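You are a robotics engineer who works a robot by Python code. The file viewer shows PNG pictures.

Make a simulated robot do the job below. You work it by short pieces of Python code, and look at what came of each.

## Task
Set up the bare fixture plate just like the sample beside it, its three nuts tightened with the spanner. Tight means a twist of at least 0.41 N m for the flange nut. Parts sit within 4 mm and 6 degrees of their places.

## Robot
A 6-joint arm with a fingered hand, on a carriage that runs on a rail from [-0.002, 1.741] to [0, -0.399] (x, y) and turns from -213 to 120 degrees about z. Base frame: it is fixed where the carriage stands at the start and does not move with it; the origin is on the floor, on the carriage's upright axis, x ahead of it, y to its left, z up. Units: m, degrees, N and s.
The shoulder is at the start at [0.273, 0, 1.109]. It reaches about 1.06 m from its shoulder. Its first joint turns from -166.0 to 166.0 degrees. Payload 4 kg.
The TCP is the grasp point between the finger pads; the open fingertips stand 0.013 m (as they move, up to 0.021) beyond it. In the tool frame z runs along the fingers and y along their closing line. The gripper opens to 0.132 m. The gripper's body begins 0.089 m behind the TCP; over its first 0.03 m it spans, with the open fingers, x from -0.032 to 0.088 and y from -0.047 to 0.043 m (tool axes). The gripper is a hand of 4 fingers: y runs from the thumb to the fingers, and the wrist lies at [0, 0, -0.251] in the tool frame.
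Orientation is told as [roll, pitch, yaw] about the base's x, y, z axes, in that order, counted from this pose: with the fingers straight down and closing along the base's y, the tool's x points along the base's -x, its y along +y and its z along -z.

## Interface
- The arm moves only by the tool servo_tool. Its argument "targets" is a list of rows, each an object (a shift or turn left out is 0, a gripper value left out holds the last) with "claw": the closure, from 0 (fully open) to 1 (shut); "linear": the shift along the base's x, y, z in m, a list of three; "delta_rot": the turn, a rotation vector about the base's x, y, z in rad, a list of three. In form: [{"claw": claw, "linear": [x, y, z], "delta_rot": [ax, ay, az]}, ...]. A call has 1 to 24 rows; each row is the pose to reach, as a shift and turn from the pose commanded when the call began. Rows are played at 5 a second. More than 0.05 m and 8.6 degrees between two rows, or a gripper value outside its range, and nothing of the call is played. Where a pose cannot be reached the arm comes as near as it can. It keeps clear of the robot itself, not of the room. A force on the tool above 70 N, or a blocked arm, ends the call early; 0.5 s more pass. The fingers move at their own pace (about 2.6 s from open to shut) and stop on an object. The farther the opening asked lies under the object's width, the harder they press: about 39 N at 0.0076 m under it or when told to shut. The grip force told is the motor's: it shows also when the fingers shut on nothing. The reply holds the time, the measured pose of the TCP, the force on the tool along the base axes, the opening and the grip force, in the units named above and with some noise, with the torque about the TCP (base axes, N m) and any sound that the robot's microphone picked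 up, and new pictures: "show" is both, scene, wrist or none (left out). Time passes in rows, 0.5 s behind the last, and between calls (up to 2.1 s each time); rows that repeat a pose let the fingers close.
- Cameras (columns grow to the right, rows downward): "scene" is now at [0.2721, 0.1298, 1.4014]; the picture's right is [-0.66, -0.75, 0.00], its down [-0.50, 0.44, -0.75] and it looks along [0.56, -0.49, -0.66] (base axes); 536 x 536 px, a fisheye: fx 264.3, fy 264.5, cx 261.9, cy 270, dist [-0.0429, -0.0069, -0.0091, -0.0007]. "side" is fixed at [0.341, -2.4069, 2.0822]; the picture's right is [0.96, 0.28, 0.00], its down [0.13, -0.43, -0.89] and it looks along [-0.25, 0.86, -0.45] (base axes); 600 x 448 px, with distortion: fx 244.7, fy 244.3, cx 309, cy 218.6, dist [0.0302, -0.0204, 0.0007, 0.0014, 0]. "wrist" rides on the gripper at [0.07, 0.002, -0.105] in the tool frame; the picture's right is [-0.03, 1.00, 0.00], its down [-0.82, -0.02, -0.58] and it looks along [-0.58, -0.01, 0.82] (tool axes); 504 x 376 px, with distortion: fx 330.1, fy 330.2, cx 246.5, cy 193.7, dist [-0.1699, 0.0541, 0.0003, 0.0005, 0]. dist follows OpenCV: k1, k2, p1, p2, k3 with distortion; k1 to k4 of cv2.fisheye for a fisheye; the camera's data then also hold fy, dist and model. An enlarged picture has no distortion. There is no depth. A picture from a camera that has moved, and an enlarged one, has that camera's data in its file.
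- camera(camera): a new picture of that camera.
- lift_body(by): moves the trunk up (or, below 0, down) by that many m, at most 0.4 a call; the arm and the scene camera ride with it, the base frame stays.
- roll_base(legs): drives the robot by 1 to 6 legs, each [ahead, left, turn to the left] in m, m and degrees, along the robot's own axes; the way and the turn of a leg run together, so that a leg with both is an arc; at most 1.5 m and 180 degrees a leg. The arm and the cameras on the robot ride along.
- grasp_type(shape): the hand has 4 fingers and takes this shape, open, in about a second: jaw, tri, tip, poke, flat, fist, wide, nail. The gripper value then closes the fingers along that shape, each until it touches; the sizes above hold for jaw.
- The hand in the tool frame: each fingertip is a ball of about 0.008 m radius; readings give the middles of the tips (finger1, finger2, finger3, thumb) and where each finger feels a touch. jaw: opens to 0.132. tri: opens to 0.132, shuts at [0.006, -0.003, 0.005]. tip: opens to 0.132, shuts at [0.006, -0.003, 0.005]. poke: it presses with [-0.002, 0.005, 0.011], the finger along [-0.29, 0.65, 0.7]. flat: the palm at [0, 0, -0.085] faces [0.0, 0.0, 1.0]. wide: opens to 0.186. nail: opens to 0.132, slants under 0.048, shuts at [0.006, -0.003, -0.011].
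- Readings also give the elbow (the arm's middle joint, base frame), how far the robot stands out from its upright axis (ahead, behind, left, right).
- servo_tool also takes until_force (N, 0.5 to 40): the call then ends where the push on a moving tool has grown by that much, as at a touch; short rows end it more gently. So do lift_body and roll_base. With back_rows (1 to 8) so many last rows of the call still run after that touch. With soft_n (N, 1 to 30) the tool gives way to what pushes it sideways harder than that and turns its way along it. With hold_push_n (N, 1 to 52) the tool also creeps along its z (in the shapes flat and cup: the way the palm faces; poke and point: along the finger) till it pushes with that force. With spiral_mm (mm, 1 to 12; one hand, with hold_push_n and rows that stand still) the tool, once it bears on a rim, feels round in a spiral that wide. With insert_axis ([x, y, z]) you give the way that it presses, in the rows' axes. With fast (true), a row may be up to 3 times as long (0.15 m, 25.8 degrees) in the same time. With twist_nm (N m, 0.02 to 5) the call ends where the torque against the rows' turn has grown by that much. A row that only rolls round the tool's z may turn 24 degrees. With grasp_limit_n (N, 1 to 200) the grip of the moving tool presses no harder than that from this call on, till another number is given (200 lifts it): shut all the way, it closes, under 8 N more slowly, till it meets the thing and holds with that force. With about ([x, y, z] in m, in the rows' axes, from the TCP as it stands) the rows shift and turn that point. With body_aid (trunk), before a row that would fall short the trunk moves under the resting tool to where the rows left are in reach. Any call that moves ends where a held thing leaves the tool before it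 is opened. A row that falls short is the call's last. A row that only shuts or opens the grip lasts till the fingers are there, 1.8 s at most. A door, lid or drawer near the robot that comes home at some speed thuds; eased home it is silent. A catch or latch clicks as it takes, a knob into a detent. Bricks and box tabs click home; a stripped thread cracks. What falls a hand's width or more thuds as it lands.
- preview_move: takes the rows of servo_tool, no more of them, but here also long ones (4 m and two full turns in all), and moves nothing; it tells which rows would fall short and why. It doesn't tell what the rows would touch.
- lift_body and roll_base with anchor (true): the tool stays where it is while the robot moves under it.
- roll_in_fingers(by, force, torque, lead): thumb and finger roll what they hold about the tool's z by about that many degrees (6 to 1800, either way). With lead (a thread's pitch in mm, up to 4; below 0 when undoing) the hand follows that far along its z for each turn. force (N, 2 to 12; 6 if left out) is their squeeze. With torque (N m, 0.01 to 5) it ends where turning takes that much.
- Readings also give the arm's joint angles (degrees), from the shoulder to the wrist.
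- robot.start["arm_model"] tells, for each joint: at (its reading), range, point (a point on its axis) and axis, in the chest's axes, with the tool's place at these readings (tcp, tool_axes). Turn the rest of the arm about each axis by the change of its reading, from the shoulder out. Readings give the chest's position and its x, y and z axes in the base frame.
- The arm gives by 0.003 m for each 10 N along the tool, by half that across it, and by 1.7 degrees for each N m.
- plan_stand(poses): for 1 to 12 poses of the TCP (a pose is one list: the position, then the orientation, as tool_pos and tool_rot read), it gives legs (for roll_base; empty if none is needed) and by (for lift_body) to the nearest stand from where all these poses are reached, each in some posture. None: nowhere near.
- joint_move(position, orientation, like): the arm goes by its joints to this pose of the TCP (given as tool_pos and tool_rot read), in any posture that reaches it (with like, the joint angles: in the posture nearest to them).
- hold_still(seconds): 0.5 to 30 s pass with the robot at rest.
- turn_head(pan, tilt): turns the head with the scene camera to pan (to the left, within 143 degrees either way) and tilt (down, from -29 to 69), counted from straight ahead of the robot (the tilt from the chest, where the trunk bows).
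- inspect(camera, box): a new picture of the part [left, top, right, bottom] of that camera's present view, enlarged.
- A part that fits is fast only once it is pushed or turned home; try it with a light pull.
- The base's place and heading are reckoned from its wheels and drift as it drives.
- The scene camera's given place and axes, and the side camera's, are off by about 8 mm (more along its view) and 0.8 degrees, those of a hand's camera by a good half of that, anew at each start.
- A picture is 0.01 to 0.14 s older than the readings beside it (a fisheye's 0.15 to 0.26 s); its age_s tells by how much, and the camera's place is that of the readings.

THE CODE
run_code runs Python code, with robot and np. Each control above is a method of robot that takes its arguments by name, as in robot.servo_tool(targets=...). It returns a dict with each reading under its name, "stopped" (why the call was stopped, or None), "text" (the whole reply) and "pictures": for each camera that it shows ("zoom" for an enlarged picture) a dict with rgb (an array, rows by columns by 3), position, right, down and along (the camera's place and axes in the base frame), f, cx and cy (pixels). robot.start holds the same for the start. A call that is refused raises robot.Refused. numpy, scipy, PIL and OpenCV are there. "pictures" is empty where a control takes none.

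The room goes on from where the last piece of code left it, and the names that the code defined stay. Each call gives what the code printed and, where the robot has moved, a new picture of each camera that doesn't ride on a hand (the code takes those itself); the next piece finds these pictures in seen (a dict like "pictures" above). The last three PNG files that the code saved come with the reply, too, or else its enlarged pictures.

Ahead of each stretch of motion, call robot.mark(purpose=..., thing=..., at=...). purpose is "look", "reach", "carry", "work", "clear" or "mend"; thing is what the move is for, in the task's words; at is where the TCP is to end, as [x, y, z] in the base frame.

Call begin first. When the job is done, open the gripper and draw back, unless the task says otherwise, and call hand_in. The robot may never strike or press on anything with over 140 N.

Request:
begin()

```text
The code runs in /workdir/runs/start0.
t: 0.0
tool_pos: [0.6086, -0.1337, 1.221]
tool_rot: [0.0, 0.0, 0.0]
ft_force: [-1.2, 0.0, 0.8]
wrist_torque: [0.0, -0.04, 0.01]
gripper_width: 0.1318
finger_force: 0.0
shape: jaw
fingertips: [[0.018, 0.074, 0.0055], [-0.0185, 0.0742, 0.0044], [-0.0185, -0.0747, 0.0042], [0.0174, -0.0738, 0.0057]]
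joint angles: [21.6, -6.9, 0.0, 112.5, 0.0, 74.4, -111.6]
elbow: [0.2639, 0.0041, 1.5347]
trunk travel left (down, up): [-0.425, 0.203]
robot x, y, heading: [0.0022, 0.0028, 0.2]
stands out: [0.661, 0.3, 1.972, 0.629]
chest position: [0.2727, 0.0007, 1.1092]
chest axes: [[1.0, 0.0, 0.0], [0.0, 1.0, 0.0], [0.0, 0.0, 1.0]]
head pan, tilt: [-41.0, 41.6]
at 0 s; pictures: scene, side
```

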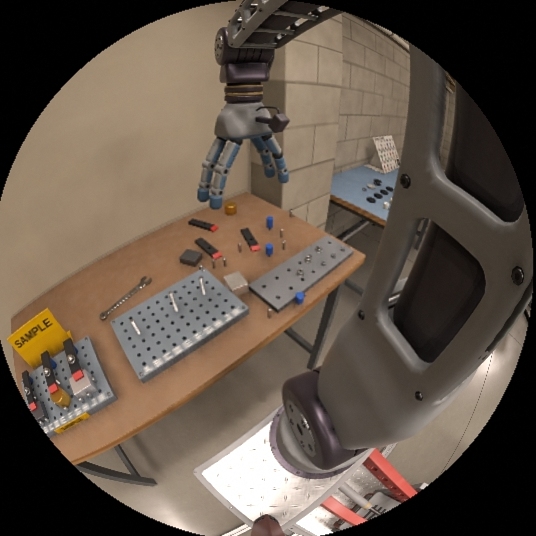

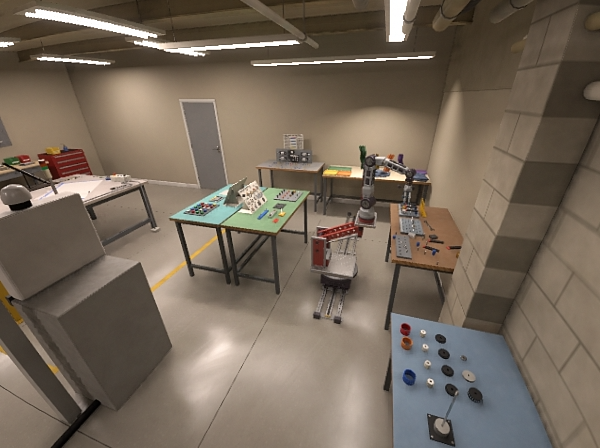

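```python
print(robot.start.keys())
print({k:v for k,v in robot.start.items() if k not in('pictures','text')})
from PIL import Image
import cv2
def save(p,name,s=1):
    im=Image.fromarray(p['rgb'] if isinstance(p,dict) else p)
    if s!=1: im=im.resize((int(im.width*s),int(im.height*s)),Image.LANCZOS)
    im.save(name)
for k,p in robot.start['pictures'].items():
    print(k,{a:b for a,b in p.items() if a!='rgb'})
Z={}
for n,b in [('a',[5,300,135,440]),('b',[95,250,255,390]),('c',[175,190,355,330])]:
    r=robot.inspect(camera='scene',box=b)
    Z[n]=r['pictures']['zoom']
    print(r['text']); print({a:b for a,b in Z[n].items() if a!='rgb'},Z[n]['rgb'].shape)
    save(Z[n],n+'.png')
```

```text
dict_keys(['stopped', 'text', 't', 'tool_pos', 'tool_rot', 'ft_force', 'wrist_torque', 'gripper_width', 'finger_force', 'shape', 'fingertips', 'joint angles', 'elbow', 'trunk travel left (down, up)', 'robot x, y, heading', 'stands out', 'chest position', 'chest axes', 'head pan, tilt', 'pictures', 'arm_model'])
{'stopped': None, 't': 0.0, 'tool_pos': [0.6086, -0.1337, 1.221], 'tool_rot': [0.0, 0.0, 0.0], 'ft_force': [-1.2, 0.0, 0.8], 'wrist_torque': [0.0, -0.04, 0.01], 'gripper_width': 0.1318, 'finger_force': 0.0, 'shape': 'jaw', 'fingertips': [[0.018, 0.074, 0.0055], [-0.0185, 0.0742, 0.0044], [-0.0185, -0.0747, 0.0042], [0.0174, -0.0738, 0.0057]], 'joint angles': [21.6, -6.9, 0.0, 112.5, 0.0, 74.4, -111.6], 'elbow': [0.2639, 0.0041, 1.5347], 'trunk travel left (down, up)': [-0.425, 0.203], 'robot x, y, heading': [0.0022, 0.0028, 0.2], 'stands out': [0.661, 0.3, 1.972, 0.629], 'chest position': [0.2727, 0.0007, 1.1092], 'chest axes': [[1.0, 0.0, 0.0], [0.0, 1.0, 0.0], [0.0, 0.0, 1.0]], 'head pan, tilt': [-41.0, 41.6], 'arm_model': {'at': [21.62, -6.89, 0.0, 112.5, 0.0, 74.39, -111.62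], 'range': [[-164.0, 164.0], [-84.0, 118.0], [0.0, 0.0], [2.0, 147.0], [-164.0, 164.0], [-115.0, 115.0], [-172.0, 172.0]], 'point': [[0.0, 0.0, -0.1625], [0.0, 0.0, 0.0], [-0.0142, 0.0056, 0.1263], [-0.0103, 0.0041, 0.4257], [0.1074, -0.0426, 0.4319], [0.3363, -0.1333, 0.3631], [0.3363, -0.1333, 0.2931]], 'axis': [[0.0, 0.0, -1.0], [0.3685, 0.9296, 0.0], [0.0, 0.0, 0.0], [0.3685, 0.9296, 0.0], [0.8954, -0.3549, -0.2691], [0.3684, 0.9296, 0.0], [-0.0001, 0.0, -1.0]], 'slides': [False, False, False, False, False, False, False], 'tcp': [0.3363, -0.1333, 0.1118], 'tool_axes': [[-1.0, 0.0, 0.0001], [0.0, 1.0, 0.0], [-0.0001, 0.0, -1.0]]}}
scene {'position': array([0.2721, 0.1298, 1.4014]), 'right': array([-0.6563, -0.7545,  0.    ]), 'down': array([-0.5006,  0.4355, -0.7482]), 'along': array([ 0.5645, -0.491 , -0.6635]), 'f': 264.3, 'cx': 261.9, 'cy': 270.0, 'fy': 264.5, 'dist': array([-0.0429, -0.0069, -0.0091, -0.0007]), 'model': 'fisheye', 'age_s': 0.214}
wrist {'position': array([ 0.5401, -0.1319,  1.3269]), 'right': array([ 2.480e-02,  9.997e-01, -5.000e-04]), 'down': array([ 0.8171, -0.0201,  0.5761]), 'along': array([ 0.5759, -0.0147, -0.8174]), 'f': 330.1, 'cx': 246.5, 'cy': 193.7, 'fy': 330.2, 'dist': array([-0.1699,  0.0541,  0.0003,  0.0005,  0.    ]), 'model': 'radial', 'age_s': 0.043}
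side {'position': array([ 0.341 , -2.4069,  2.0822]), 'right': array([0.9596, 0.2813, 0.    ]), 'down': array([ 0.1257, -0.4287, -0.8947]), 'along': array([-0.2516,  0.8585, -0.4468]), 'f': 244.7, 'cx': 309.0, 'cy': 218.6, 'fy': 244.3, 'dist': array([ 0.0302, -0.0204,  0.0007,  0.0014,  0.    ]), 'model': 'radial', 'age_s': 0.077}
1.00 times; it has an f, cx and cy of its own
{'position': array([0.2721, 0.1298, 1.4014]), 'right': array([-0.6563, -0.7545,  0.    ]), 'down': array([-0.5006,  0.4355, -0.7482]), 'along': array([ 0.5645, -0.491 , -0.6635]), 'f': 265.5, 'cx': 569.1, 'cy': -33.5, 'age_s': 0.214} (536, 536, 3)
2.48 times; it has an f, cx and cy of its own
{'position': array([0.2721, 0.1298, 1.4014]), 'right': array([-0.6563, -0.7545,  0.    ]), 'down': array([-0.5006,  0.4355, -0.7482]), 'along': array([ 0.5645, -0.491 , -0.6635]), 'f': 656.0, 'cx': 553.1, 'cy': 98.7, 'age_s': 0.214} (536, 536, 3)
2.74 times; it has an f, cx and cy of its own
{'position': array([0.2721, 0.1298, 1.4014]), 'right': array([-0.6563, -0.7545,  0.    ]), 'down': array([-0.5006,  0.4355, -0.7482]), 'along': array([ 0.5645, -0.491 , -0.6635]), 'f': 723.9, 'cx': 257.5, 'cy': 299.1, 'age_s': 0.214} (536, 536, 3)
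at 0 s; pictures: a.png, b.png, c.png
```

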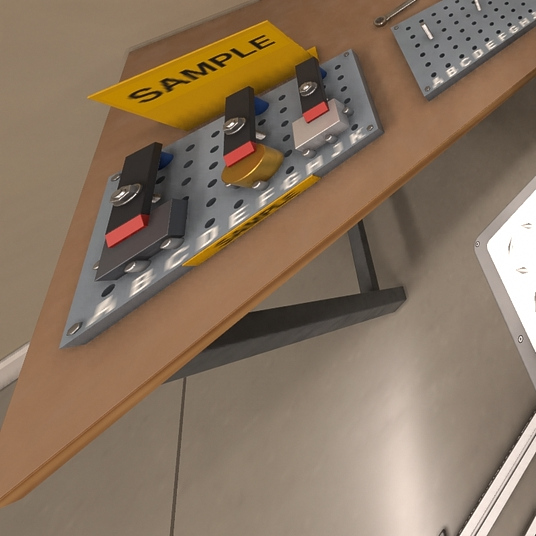

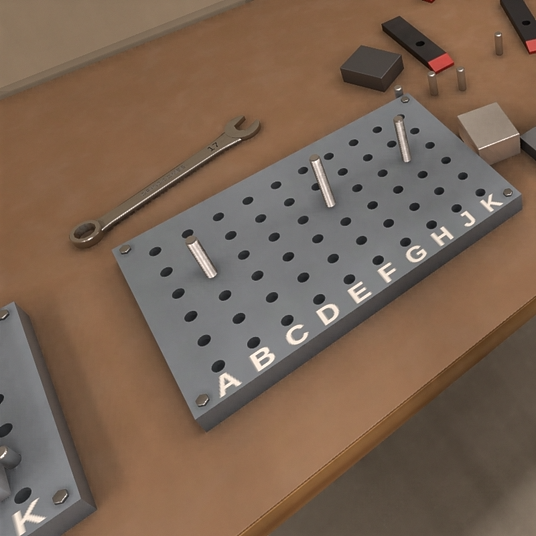

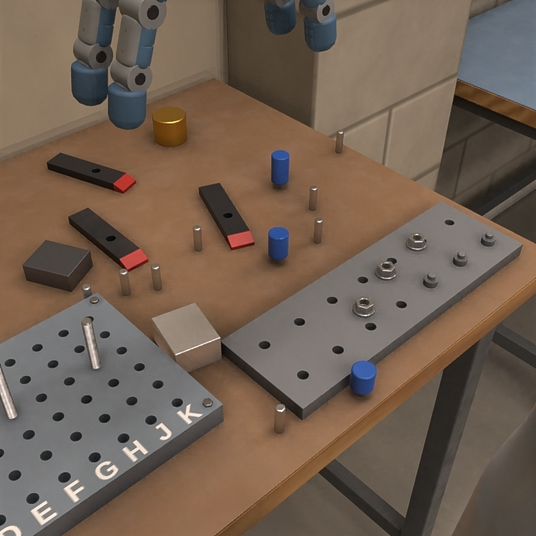

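```python
def zoom(cam,b,name=None,s=1):
    r=robot.inspect(camera=cam,box=b)
    p=r['pictures']['zoom']
    if name: save(p,name+'.png',s); Z[name]=p
    print(name,r['text'].split(';')[0],p['f'],p['cx'],p['cy'],p['rgb'].shape)
    return p
zoom('scene',[10,345,70,425],'a',1.6)
zoom('scene',[55,330,120,415],'b',1.6)
p=robot.camera(camera='wrist')['pictures']['wrist']; save(p,'w.png',1.5)
```

```text
a 1.15 times 303.7 651.1 -115.5 (536, 536, 3)
b 2.84 times 751.1 1001.8 -181.4 (536, 536, 3)
at 0 s; pictures: a.png, b.png, w.png
```

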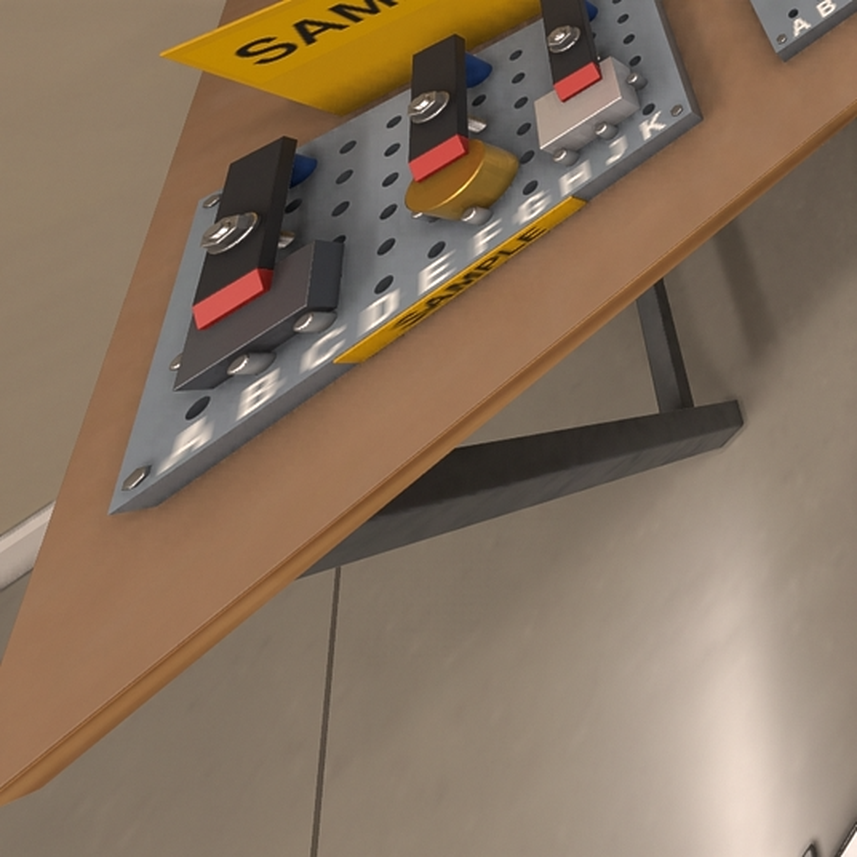

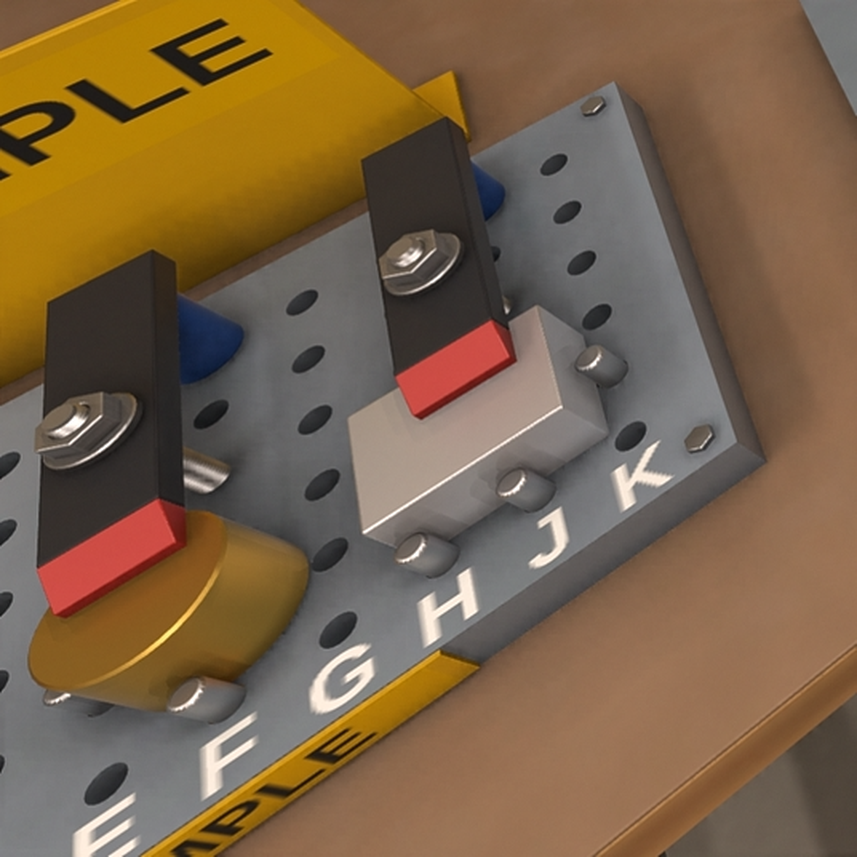

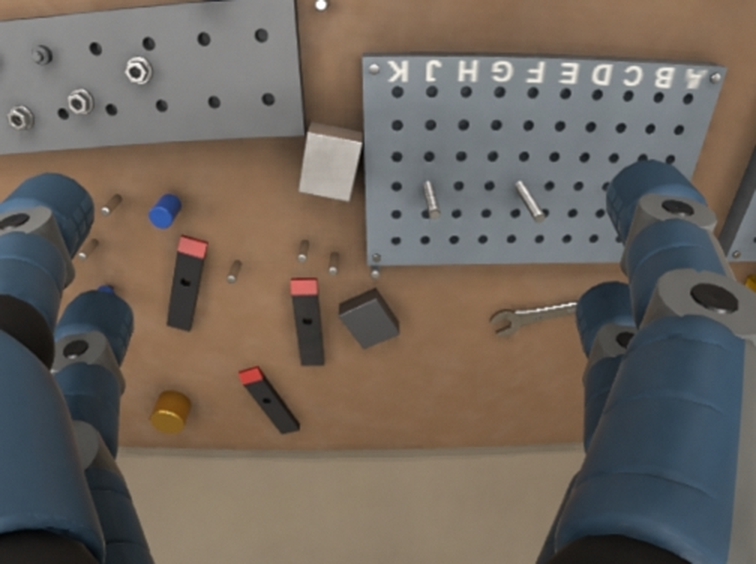

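```python
W0=p
zoom('wrist',[230,25,490,195],'w_plate',1.7)
zoom('wrist',[90,70,280,300],'w_parts',1.7)
zoom('wrist',[0,0,230,170],'w_rack',1.7)
```

```text
w_plate 1.72 times 568.0 29.6 351.4 (376, 504, 3)
w_parts 1.54 times 508.5 354.1 203.0 (376, 504, 3)
w_rack 1.90 times 625.7 535.2 420.8 (376, 504, 3)
at 0 s; pictures: w_plate.png, w_parts.png, w_rack.png
```

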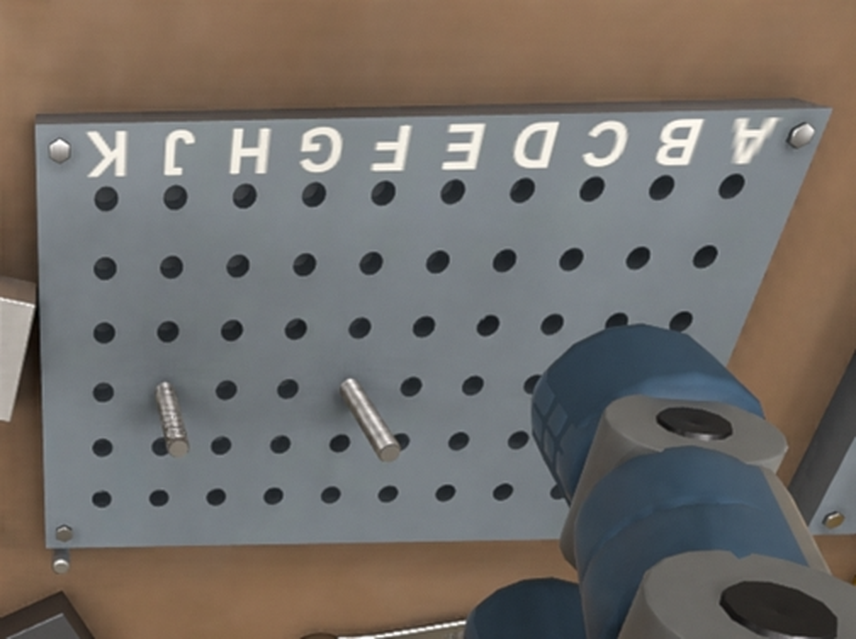

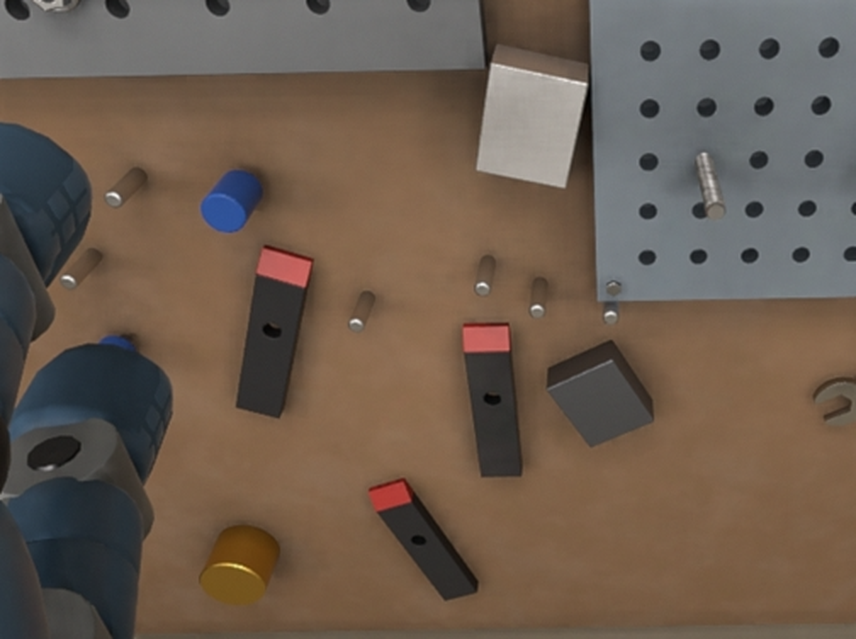

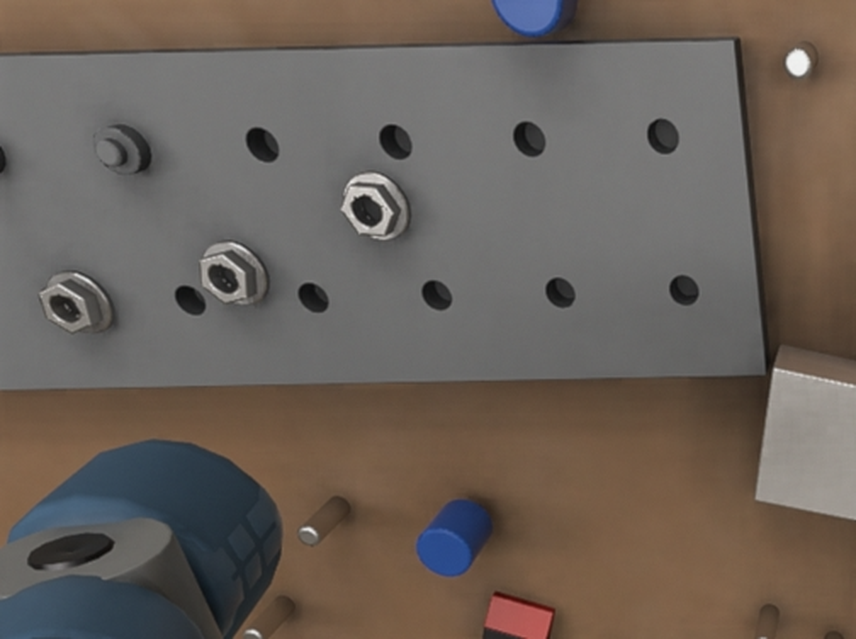

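```python
from scipy.spatial.transform import Rotation as Rot
from scipy.optimize import least_squares
np.set_printoptions(precision=4,suppress=True,linewidth=160)
def Rc(p): return np.array([p['right'],p['down'],p['along']],float).T
def norm_xy(p,uv):
    uv=np.atleast_2d(np.array(uv,float))
    K=np.array([[p['f'],0,p['cx']],[0,p.get('fy',p['f']),p['cy']],[0,0,1]])
    if 'dist' in p and p.get('model')=='fisheye':
        return cv2.fisheye.undistortPoints(uv.reshape(-1,1,2),K,np.array(p['dist'])).reshape(-1,2)
    if 'dist' in p:
        return cv2.undistortPointsIter(uv.reshape(-1,1,2),K,np.array(p['dist']),None,None,(3,50,1e-9)).reshape(-1,2)
    return (uv-[p['cx'],p['cy']])/p['f']
def ray(p,uv):
    n=norm_xy(p,uv); d=np.c_[n,np.ones(len(n))]@Rc(p).T
    return d/np.linalg.norm(d,axis=1,keepdims=True)
def onz(p,uv,z):
    d=ray(p,uv); o=np.array(p['position']); r=o+d*((z-o[2])/d[:,2:3]); return r[0] if np.ndim(uv)==1 else r
def proj(p,X):
    X=np.atleast_2d(np.array(X,float)); c=(X-p['position'])@Rc(p)
    K=np.array([[p['f'],0,p['cx']],[0,p.get('fy',p['f']),p['cy']],[0,0,1]])
    if 'dist' in p and p.get('model')=='fisheye':
        return cv2.fisheye.projectPoints(c.reshape(-1,1,3),np.zeros(3),np.zeros(3),K,np.array(p['dist']))[0].reshape(-1,2)
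    if 'dist' in p:
        return cv2.projectPoints(c.reshape(-1,1,3),np.zeros(3),np.zeros(3),K,np.array(p['dist']))[0].reshape(-1,2)
    return c[:,:2]/c[:,2:3]*p['f']+[p['cx'],p['cy']]
def tri(obs):
    A=np.zeros((3,3));b=np.zeros(3)
    for p,uv in obs:
        d=ray(p,uv)[0]; M=np.eye(3)-np.outer(d,d); A+=M; b+=M@np.array(p['position'])
    X=np.linalg.solve(A,b)
    return X,[float(np.linalg.norm(np.cross(X-p['position'],ray(p,uv)[0]))) for p,uv in obs]
zoom('scene',[95,250,255,390],'s_plate')
# K1, A1, K6
sp=Z['s_plate']; wp=Z['w_plate']
for n,a,b in [('K1',(481,192),(105,198)),('A1',(218,366),(731,186)),('K6',(402,117),(101,498)),('E1',(348,278),(452,191))]:
    print(n,tri([(sp,a),(wp,np.array(b)/1.7)]))
for n,b in [('c1',[225,205,305,265]),('c2',[180,215,260,275]),('c3',[255,235,355,320])]:
    zoom('scene',b,n,1.6)
```

```text
s_plate 2.48 times 656.0 553.1 98.7 (536, 536, 3)
K1 (array([ 0.645 , -0.1061,  0.886 ]), [0.006788469152770799, 0.00678846915277075])
A1 (array([0.6464, 0.167 , 0.8761]), [0.0030218394565329283, 0.003021839456532969])
K6 (array([ 0.7989, -0.1065,  0.8793]), [0.00789448014799282, 0.00789448014799269])
E1 (array([0.6465, 0.045 , 0.8805]), [0.005640704073750563, 0.005640704073750743])
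c1 6.48 times 1711.9 246.7 501.4 (536, 536, 3)
c2 6.34 times 1674.7 547.5 435.3 (536, 536, 3)
c3 5.05 times 1334.8 34.9 226.7 (536, 536, 3)
at 0 s; pictures: c1.png, c2.png, c3.png
```

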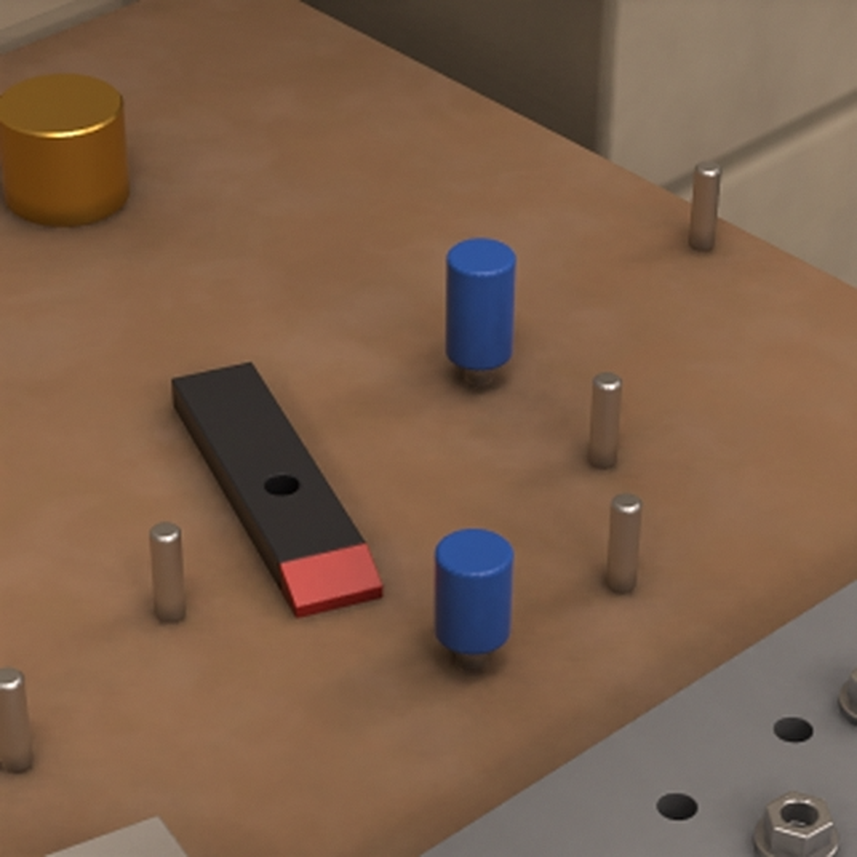

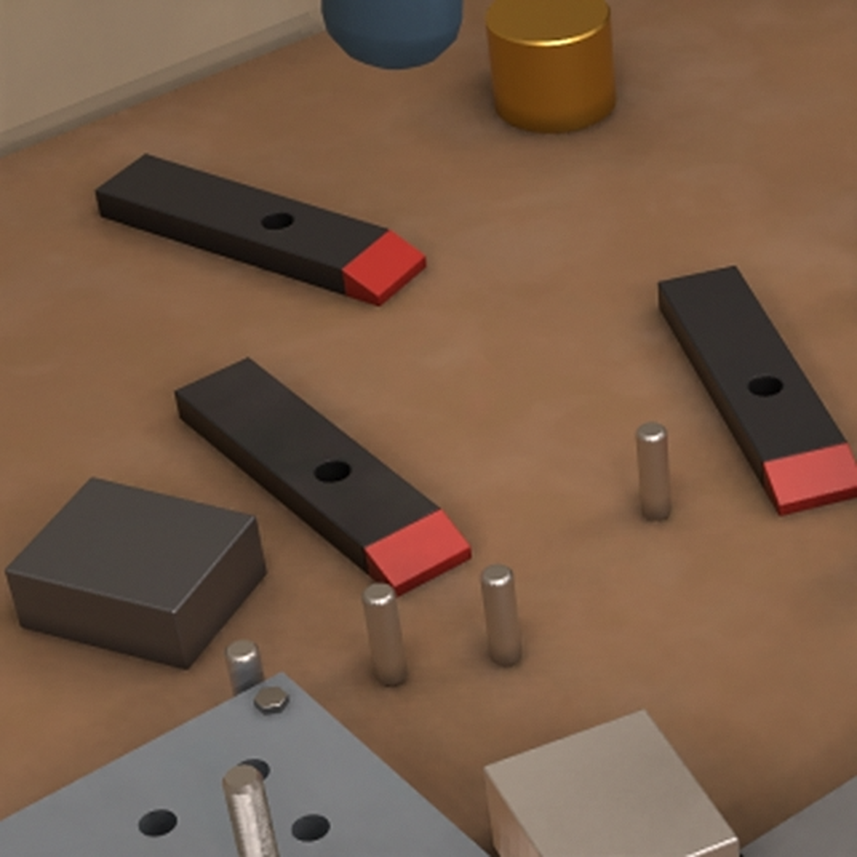

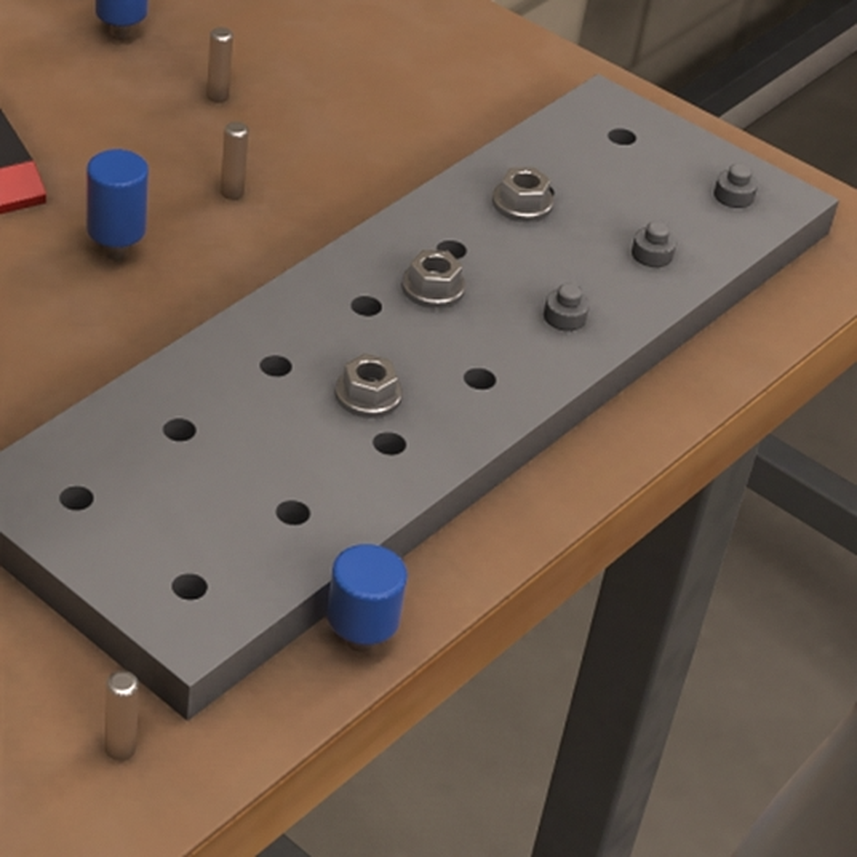

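```python
CAL={'wrist':np.zeros(6),'scene':np.zeros(6)}
def cor(p,cam=None,c=None):
    cam=cam or p['cam']; c=CAL[cam] if c is None else c
    R=Rc(p); q=dict(p); R2=R@Rot.from_rotvec(c[:3]).as_matrix()
    q['position']=np.array(p['position'])+R@c[3:6]; q['right'],q['down'],q['along']=R2.T
    return q
for k in Z: Z[k]['cam']='wrist' if k.startswith('w') else 'scene'
def zoom(cam,b,name=None,s=1):
    r=robot.inspect(camera=cam,box=[int(round(x)) for x in b])
    p=r['pictures']['zoom']; p['cam']=cam
    if name: save(p,name+'.png',s); Z[name]=p
    return p
def snap(cam,name=None,s=1):
    p=robot.camera(camera=cam)['pictures'][cam]; p['cam']=cam
    if name: save(p,name+'.png',s); Z[name]=p
    return p
COLS='ABCDEFGHJK'
PL=np.array([0.6465,0.165,0.880,0.0,0.030])  # A1 x,y,z,yaw,pitch
def hole(n,P=None):
    P=PL if P is None else P
    c,r=(COLS.index(n[0]),int(n[1])-1) if isinstance(n,str) else n
    ca,sa=np.cos(P[3]),np.sin(P[3]); u,v=r*P[4],-c*P[4]
    return np.array([P[0]+ca*u-sa*v,P[1]+sa*u+ca*v,P[2]])
def blobs(p,rel=0.62,amin=12,amax=20000,k=None):
    g=p['rgb'].astype(np.float32).mean(2)
    up=3; g=cv2.resize(g,None,fx=up,fy=up,interpolation=cv2.INTER_CUBIC)
    k=k or 41
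    bg=cv2.morphologyEx(cv2.GaussianBlur(g,(0,0),2),cv2.MORPH_CLOSE,cv2.getStructuringElement(cv2.MORPH_RECT,(k*up,k*up)))
    m=(g<rel*bg).astype(np.uint8)
    cs,_=cv2.findContours(m,cv2.RETR_EXTERNAL,cv2.CHAIN_APPROX_NONE); out=[]
    for c in cs:
        a=cv2.contourArea(c)/up/up
        if a<amin or a>amax or len(c)<12: continue
        e=cv2.fitEllipse(c); ea=np.pi*e[1][0]*e[1][1]/4/up/up
        pts=c[:,0,:].astype(float)-e[0]; th=np.radians(e[2]); q=pts@np.array([[np.cos(th),-np.sin(th)],[np.sin(th),np.cos(th)]])
        rr=np.hypot(q[:,0]/(e[1][0]/2),q[:,1]/(e[1][1]/2))
        if rr.std()>0.05 or min(e[1])/max(e[1])<0.35: continue
        x,y,w,h=cv2.boundingRect(c)
        if x<=1 or y<=1 or x+w>=g.shape[1]-1 or y+h>=g.shape[0]-1: continue
        out.append([(e[0][0]+.5)/up-.5,(e[0][1]+.5)/up-.5,max(e[1])/up,min(e[1])/up])
    return np.array(out).reshape(-1,4)
IDX=[(c,r) for c in range(10) for r in range(6)]
def match(p,P=None,tol=0.006,shift=True,dia=(0.006,0.012),**kw):
    P=PL if P is None else P
    q=cor(p); B=blobs(p,**kw)
    if len(B)==0: return []
    X=onz(q,B[:,:2],P[2])[:,:2]; H=np.array([hole(i,P)[:2] for i in IDX])
    dep=(np.c_[X,np.full(len(X),P[2])]-q['position'])@q['along']; D=B[:,2]*dep/p['f']
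    off=np.zeros(2)
    if shift:
        d=X[:,None]-H[None]; j=np.linalg.norm(d,axis=2).argmin(1); dd=d[np.arange(len(X)),j]; ok=np.linalg.norm(dd,axis=1)<0.015
        if ok.any(): off=np.median(dd[ok],0)
    d=np.linalg.norm(X[:,None]-off-H[None],axis=2); j=d.argmin(1)
    return [(IDX[j[i]],B[i,:2],D[i]) for i in range(len(X)) if d[i,j[i]]<tol and dia[0]<D[i]<dia[1]]
def draw(p,pts,name,s=1.7,col=(0,255,0),lab=None):
    im=cv2.resize(p['rgb'],None,fx=s,fy=s,interpolation=cv2.INTER_CUBIC)
    for i,u in enumerate(pts):
        c=((np.array(u)+.5)*s-.5)
        if np.abs(c).max()>5000: continue
        cv2.circle(im,(int(c[0]*16),int(c[1]*16)),20,col,-1,cv2.LINE_AA,4)
        if lab: cv2.putText(im,str(lab[i]),(int(c[0])+4,int(c[1])-4),0,0.4,col,1,cv2.LINE_AA)
    Image.fromarray(im).save(name+'.png')
OBS=[]
for k in ['s_plate','w_plate']:
    m=match(Z[k],k=25); print(k,len(m),np.median([x[2] for x in m]))
    draw(Z[k],[x[1] for x in m],'d_'+k,lab=[COLS[x[0][0]]+str(x[0][1]+1) for x in m])
    def res(x):
        return (proj(cor(Z[k],c=x),np.array([hole(i[0]) for i in m]))-np.array([i[1] for i in m])).ravel()
    s=least_squares(res,np.zeros(6)); print(np.degrees(s.x[:3]),s.x[3:],s.fun.std())
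    OBS.append((Z[k],m))
```

```text
s_plate 50 0.010552084346711479
[-0.8496  1.0558  0.9136] [-0.0045 -0.0039  0.0019] 0.027813912490899893
w_plate 43 0.010640959208113636
[-0.9551  0.4051 -0.144 ] [ 0.0033 -0.005   0.005 ] 0.0521747119703603
at 0 s; pictures: d_s_plate.png, d_w_plate.png
```

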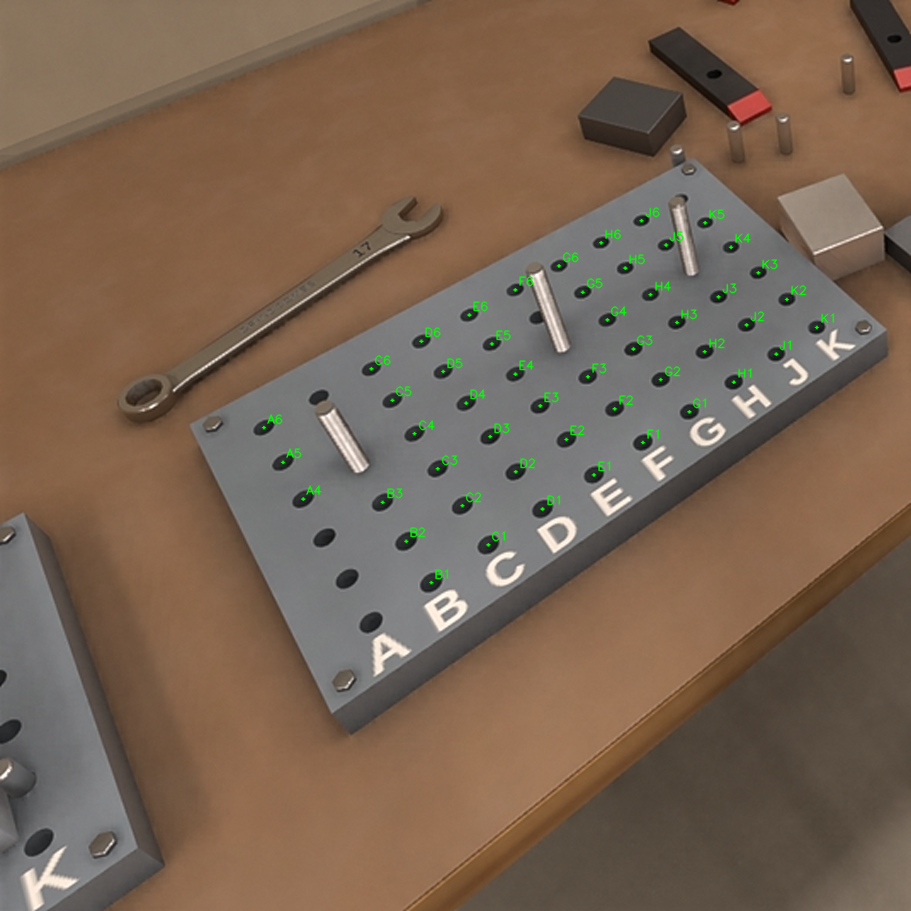

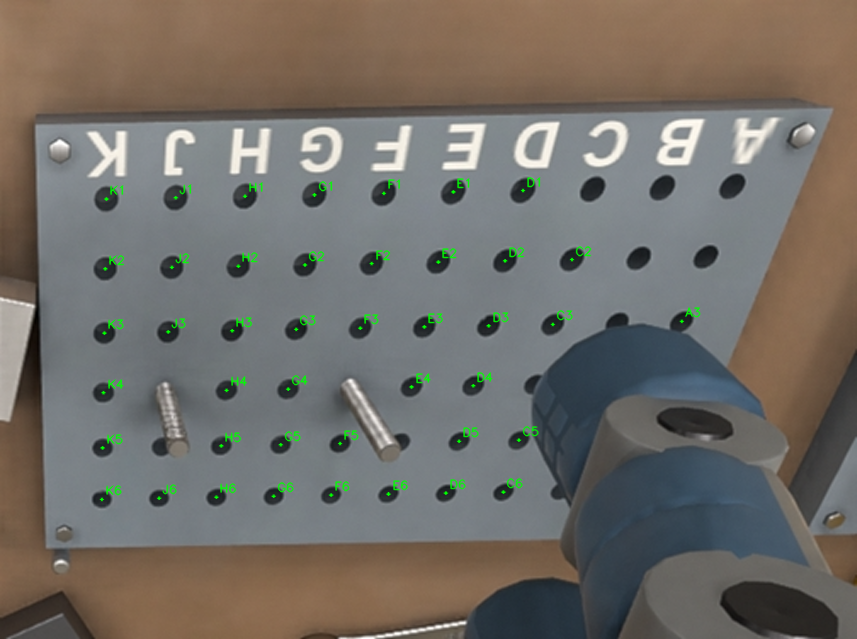

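```python
def bundle(verbose=True,fixpitch=True):
    global PL
    def res(x):
        P=np.r_[x[12:16],0.030 if fixpitch else x[16]]; out=[]
        for p,m in OBS:
            c=x[:6] if p['cam']=='wrist' else x[6:12]
            out.append((proj(cor(p,c=c),np.array([hole(i[0],P) for i in m]))-np.array([i[1] for i in m])).ravel()/0.1)
        out+= [x[:3]/np.radians(.4),x[3:6]/.004,x[6:9]/np.radians(.7),x[9:12]/.007,[(x[16]-.03)/.001]]
        return np.concatenate(out)
    s=least_squares(res,np.r_[CAL['wrist'],CAL['scene'],PL],x_scale=1e-3)
    CAL['wrist']=s.x[:6];CAL['scene']=s.x[6:12];PL=s.x[12:17].copy()
    if verbose: print('wrist',np.degrees(s.x[:3]),s.x[3:6],'scene',np.degrees(s.x[6:9]),s.x[9:12],'PL',PL,np.degrees(PL[3]),s.fun.std())
bundle()
S0=snap('scene'); W0=snap('wrist')
c1,c2,c3=cor(Z['c1']),cor(Z['c2']),cor(Z['c3']); wp_=cor(Z['w_parts']); wr=cor(Z['w_rack'])
def T2(n,*o):
    X,e=tri([(p,(np.array(uv)+.5)/s-.5) for p,uv,s in o]); print(n,X,np.round(e[0]*1000,1)); return X
T2('pinA top',(c1,(166,530),1.6),(wp_,(356,324),1.7))
T2('pinB top',(c1,(625,502),1.6),(wp_,(113,198),1.7))
T2('pinC top',(c1,(607,381),1.6),(wp_,(67,280),1.7))
T2('pinD top',(c2,(497,574),1.6),(wp_,(483,289),1.7))
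T2('pinE top',(c2,(379,592),1.6),(wp_,(537,311),1.7))
T2('pinF top',(c2,(242,651),1.6),(wp_,(610,317),1.7))
T2('pinG top',(c3,(123,682),1.6),(wr,(798,62),1.7))
T2('post mid top',(c1,(474,551),1.6),(wp_,(224,212),1.7))
T2('brass',(c1,(60,104),1.6),(wp_,(233,583),1.7))
T2('strap1 hole',(c1,(282,485),1.6),(wp_,(271,330),1.7))
T2('strap2 hole',(c2,(332,471),1.6),(wp_,(492,399),1.7))
T2('strap3 hole',(c2,(277,221),1.6),(wp_,(418,540),1.7))
T2('nut1',(c3,(369,371),1.6),(wr,(367,208),1.7))
T2('nut2',(c3,(436,264),1.6),(wr,(223,277),1.7))
T2('nut3',(c3,(526,180),1.6),(wr,(65,309),1.7))
T2('rackhole',(c3,(189,586),1.6),(wr,(663,136),1.7))
T2('dark corner',(c2,(176,611),1.6),(wp_,(613,356),1.7))
sp=cor(Z['s_plate']); wp=cor(Z['w_plate'])
T2('studF',(sp,(535,268),1.7),(wp,(389,453),1.7))
T2('studJ',(sp,(677,202),1.7),(wp,(178,448),1.7))
zoom('scene',[215,265,265,305],'c4',1.6)
zoom('scene',[95,270,160,325],'c5',1.6)
zoom('scene',[285,240,330,285],'c6',1.6)
```

```text
wrist [-0.9469  0.4664 -0.2336] [ 0.0007 -0.0025  0.0008] scene [-0.8477  0.9741  0.8417] [-0.0015 -0.0083 -0.0004] PL [0.6454 0.1626 0.8848 0.0019 0.03  ] 0.1086470328876991 0.4770704576972953
pinA top [ 0.8343 -0.2836  0.8937] 0.2
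pinB top [ 0.7483 -0.4008  0.8934] 0.5
pinC top [ 0.8008 -0.4465  0.8926] 0.7
pinD top [ 0.811  -0.2046  0.8927] 0.2
pinE top [ 0.8273 -0.1736  0.8931] 0.1
pinF top [ 0.8335 -0.1298  0.8915] 0.1
pinG top [ 0.5721 -0.169   0.8936] 0.1
post mid top [ 0.7523 -0.3377  0.904 ] 0.0
brass [ 1.0686 -0.42    0.8982] 0.1
strap1 hole [ 0.8551 -0.348   0.8686] 0.2
strap2 hole [ 0.9145 -0.2112  0.8693] 0.2
strap3 hole [ 1.058  -0.2826  0.8673] 0.1
nut1 [ 0.6164 -0.3333  0.8915] 0.4
nut2 [ 0.6397 -0.3972  0.8909] 0.1
nut3 [ 0.6509 -0.4655  0.8892] 0.0
rackhole [ 0.5961 -0.2225  0.8772] 0.0
dark corner [ 0.8679 -0.1279  0.8859] 0.6
studF [0.7354 0.0124 0.9529] 0.2
studJ [ 0.7356 -0.0774  0.9448] 0.2
at 0 s; pictures: c4.png, c5.png, c6.png
```

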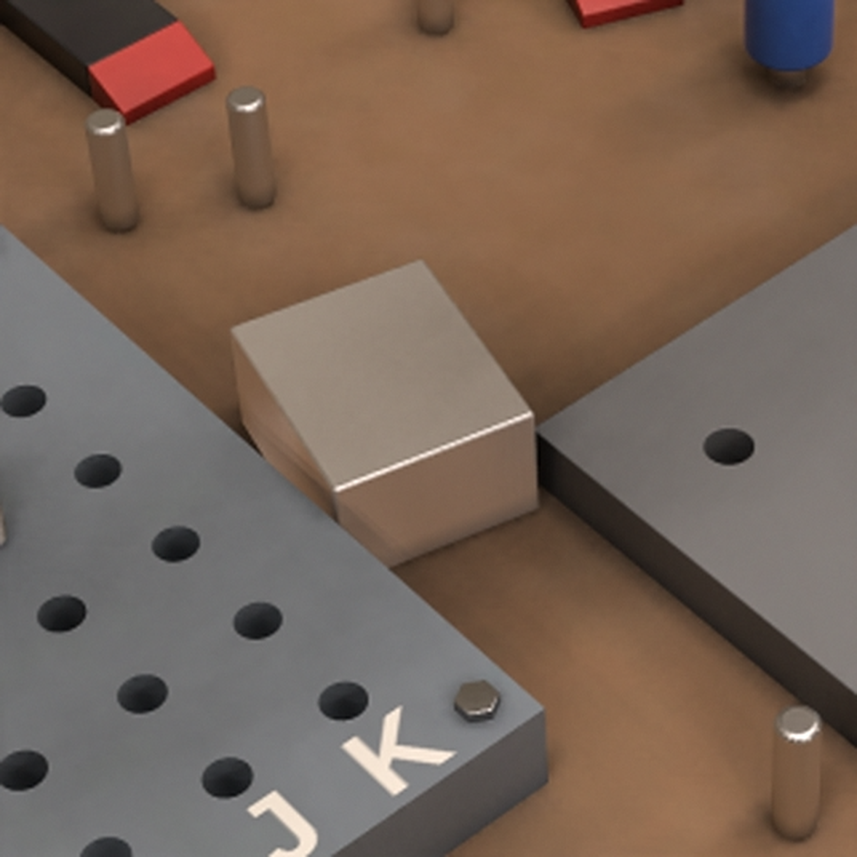

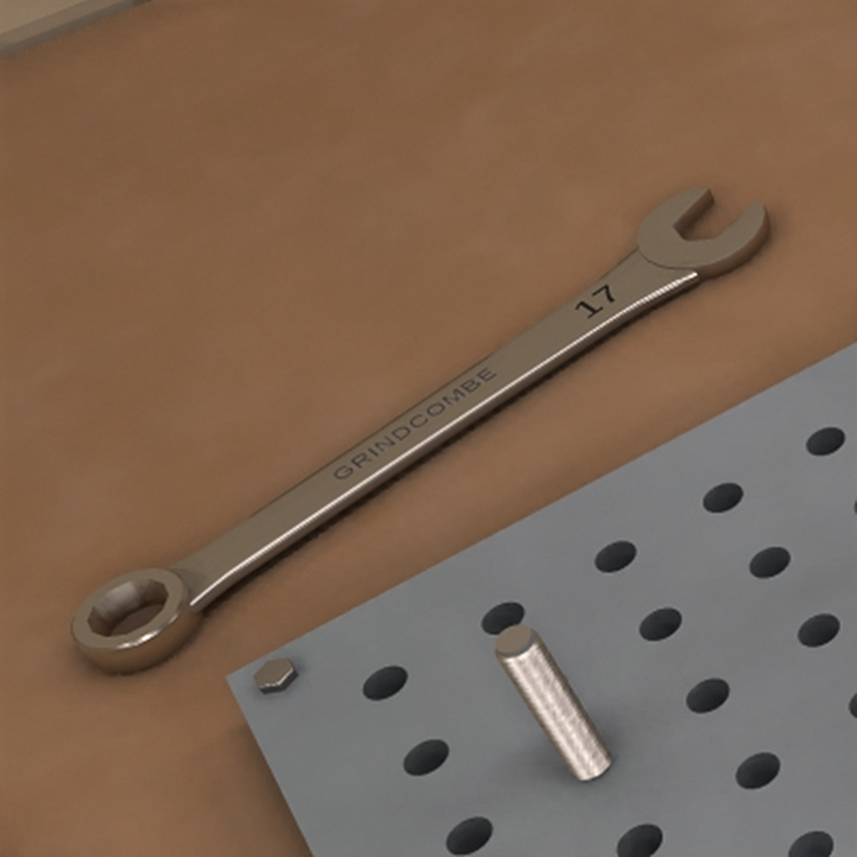

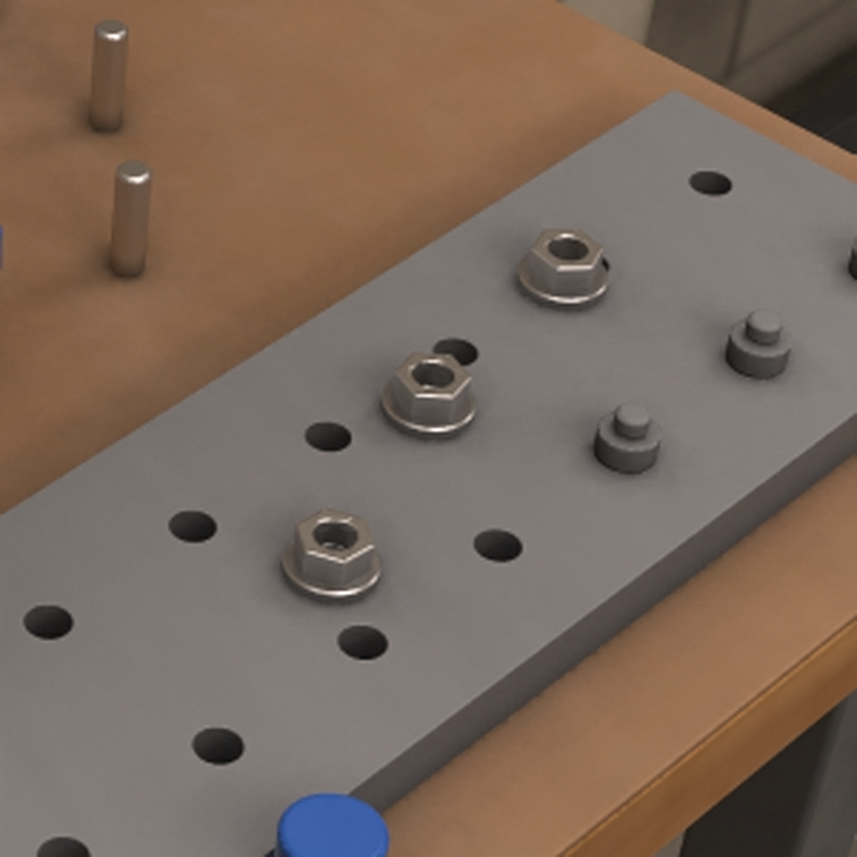

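```python
zoom('scene',[170,235,230,280],'c7'); zoom('scene',[180,195,250,245],'c8'); zoom('scene',[255,280,315,325],'c9')
robot.mark(purpose='look',thing='sample fixture plate',at=[0.6086,-0.1337,1.221])
r=robot.turn_head(pan=18,tilt=48); print(r['text'])
p=r['pictures']['scene']; p['cam']='scene'; S1=p
def box(p,X,h):
    X=np.array(X,float); q=cor(p); u=proj(q,X)[0]; d=np.linalg.norm(X-q['position']); w=h/d*p['f']
    H,W=p['rgb'].shape[:2]; wy=w*H/W
    return [max(0,u[0]-w),max(0,u[1]-wy),min(W,u[0]+w),min(H,u[1]+wy)]
zoom('scene',box(p,[0.72,0.42,0.89],0.2),'sm',1.7)
zoom('scene',box(p,[0.72,0.03,0.89],0.19),'s_plate2')
```

```text
t: 1.7
tool_pos: [0.6086, -0.1337, 1.221]
tool_rot: [0.0, 0.0, 0.0]
ft_force: [-0.8, -0.9, -0.3]
wrist_torque: [-0.02, 0.02, 0.01]
gripper_width: 0.1318
finger_force: 0.1
shape: jaw
fingertips: [[0.018, 0.074, 0.0055], [-0.0185, 0.0742, 0.0044], [-0.0185, -0.0747, 0.0042], [0.0174, -0.0738, 0.0057]]
joint angles: [21.6, -6.9, 0.0, 112.5, 0.0, 74.4, -111.6]
elbow: [0.2639, 0.0041, 1.5347]
trunk travel left (down, up): [-0.425, 0.203]
robot x, y, heading: [0.0022, 0.0028, 0.2]
stands out: [0.661, 0.3, 1.972, 0.629]
chest position: [0.2727, 0.0007, 1.1092]
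chest axes: [[1.0, 0.0, 0.0], [0.0, 1.0, 0.0], [0.0, 0.0, 1.0]]
head pan, tilt: [18.1, 48.0]
at 2 s; pictures: scene, side, c9.png, sm.png, s_plate2.png
```

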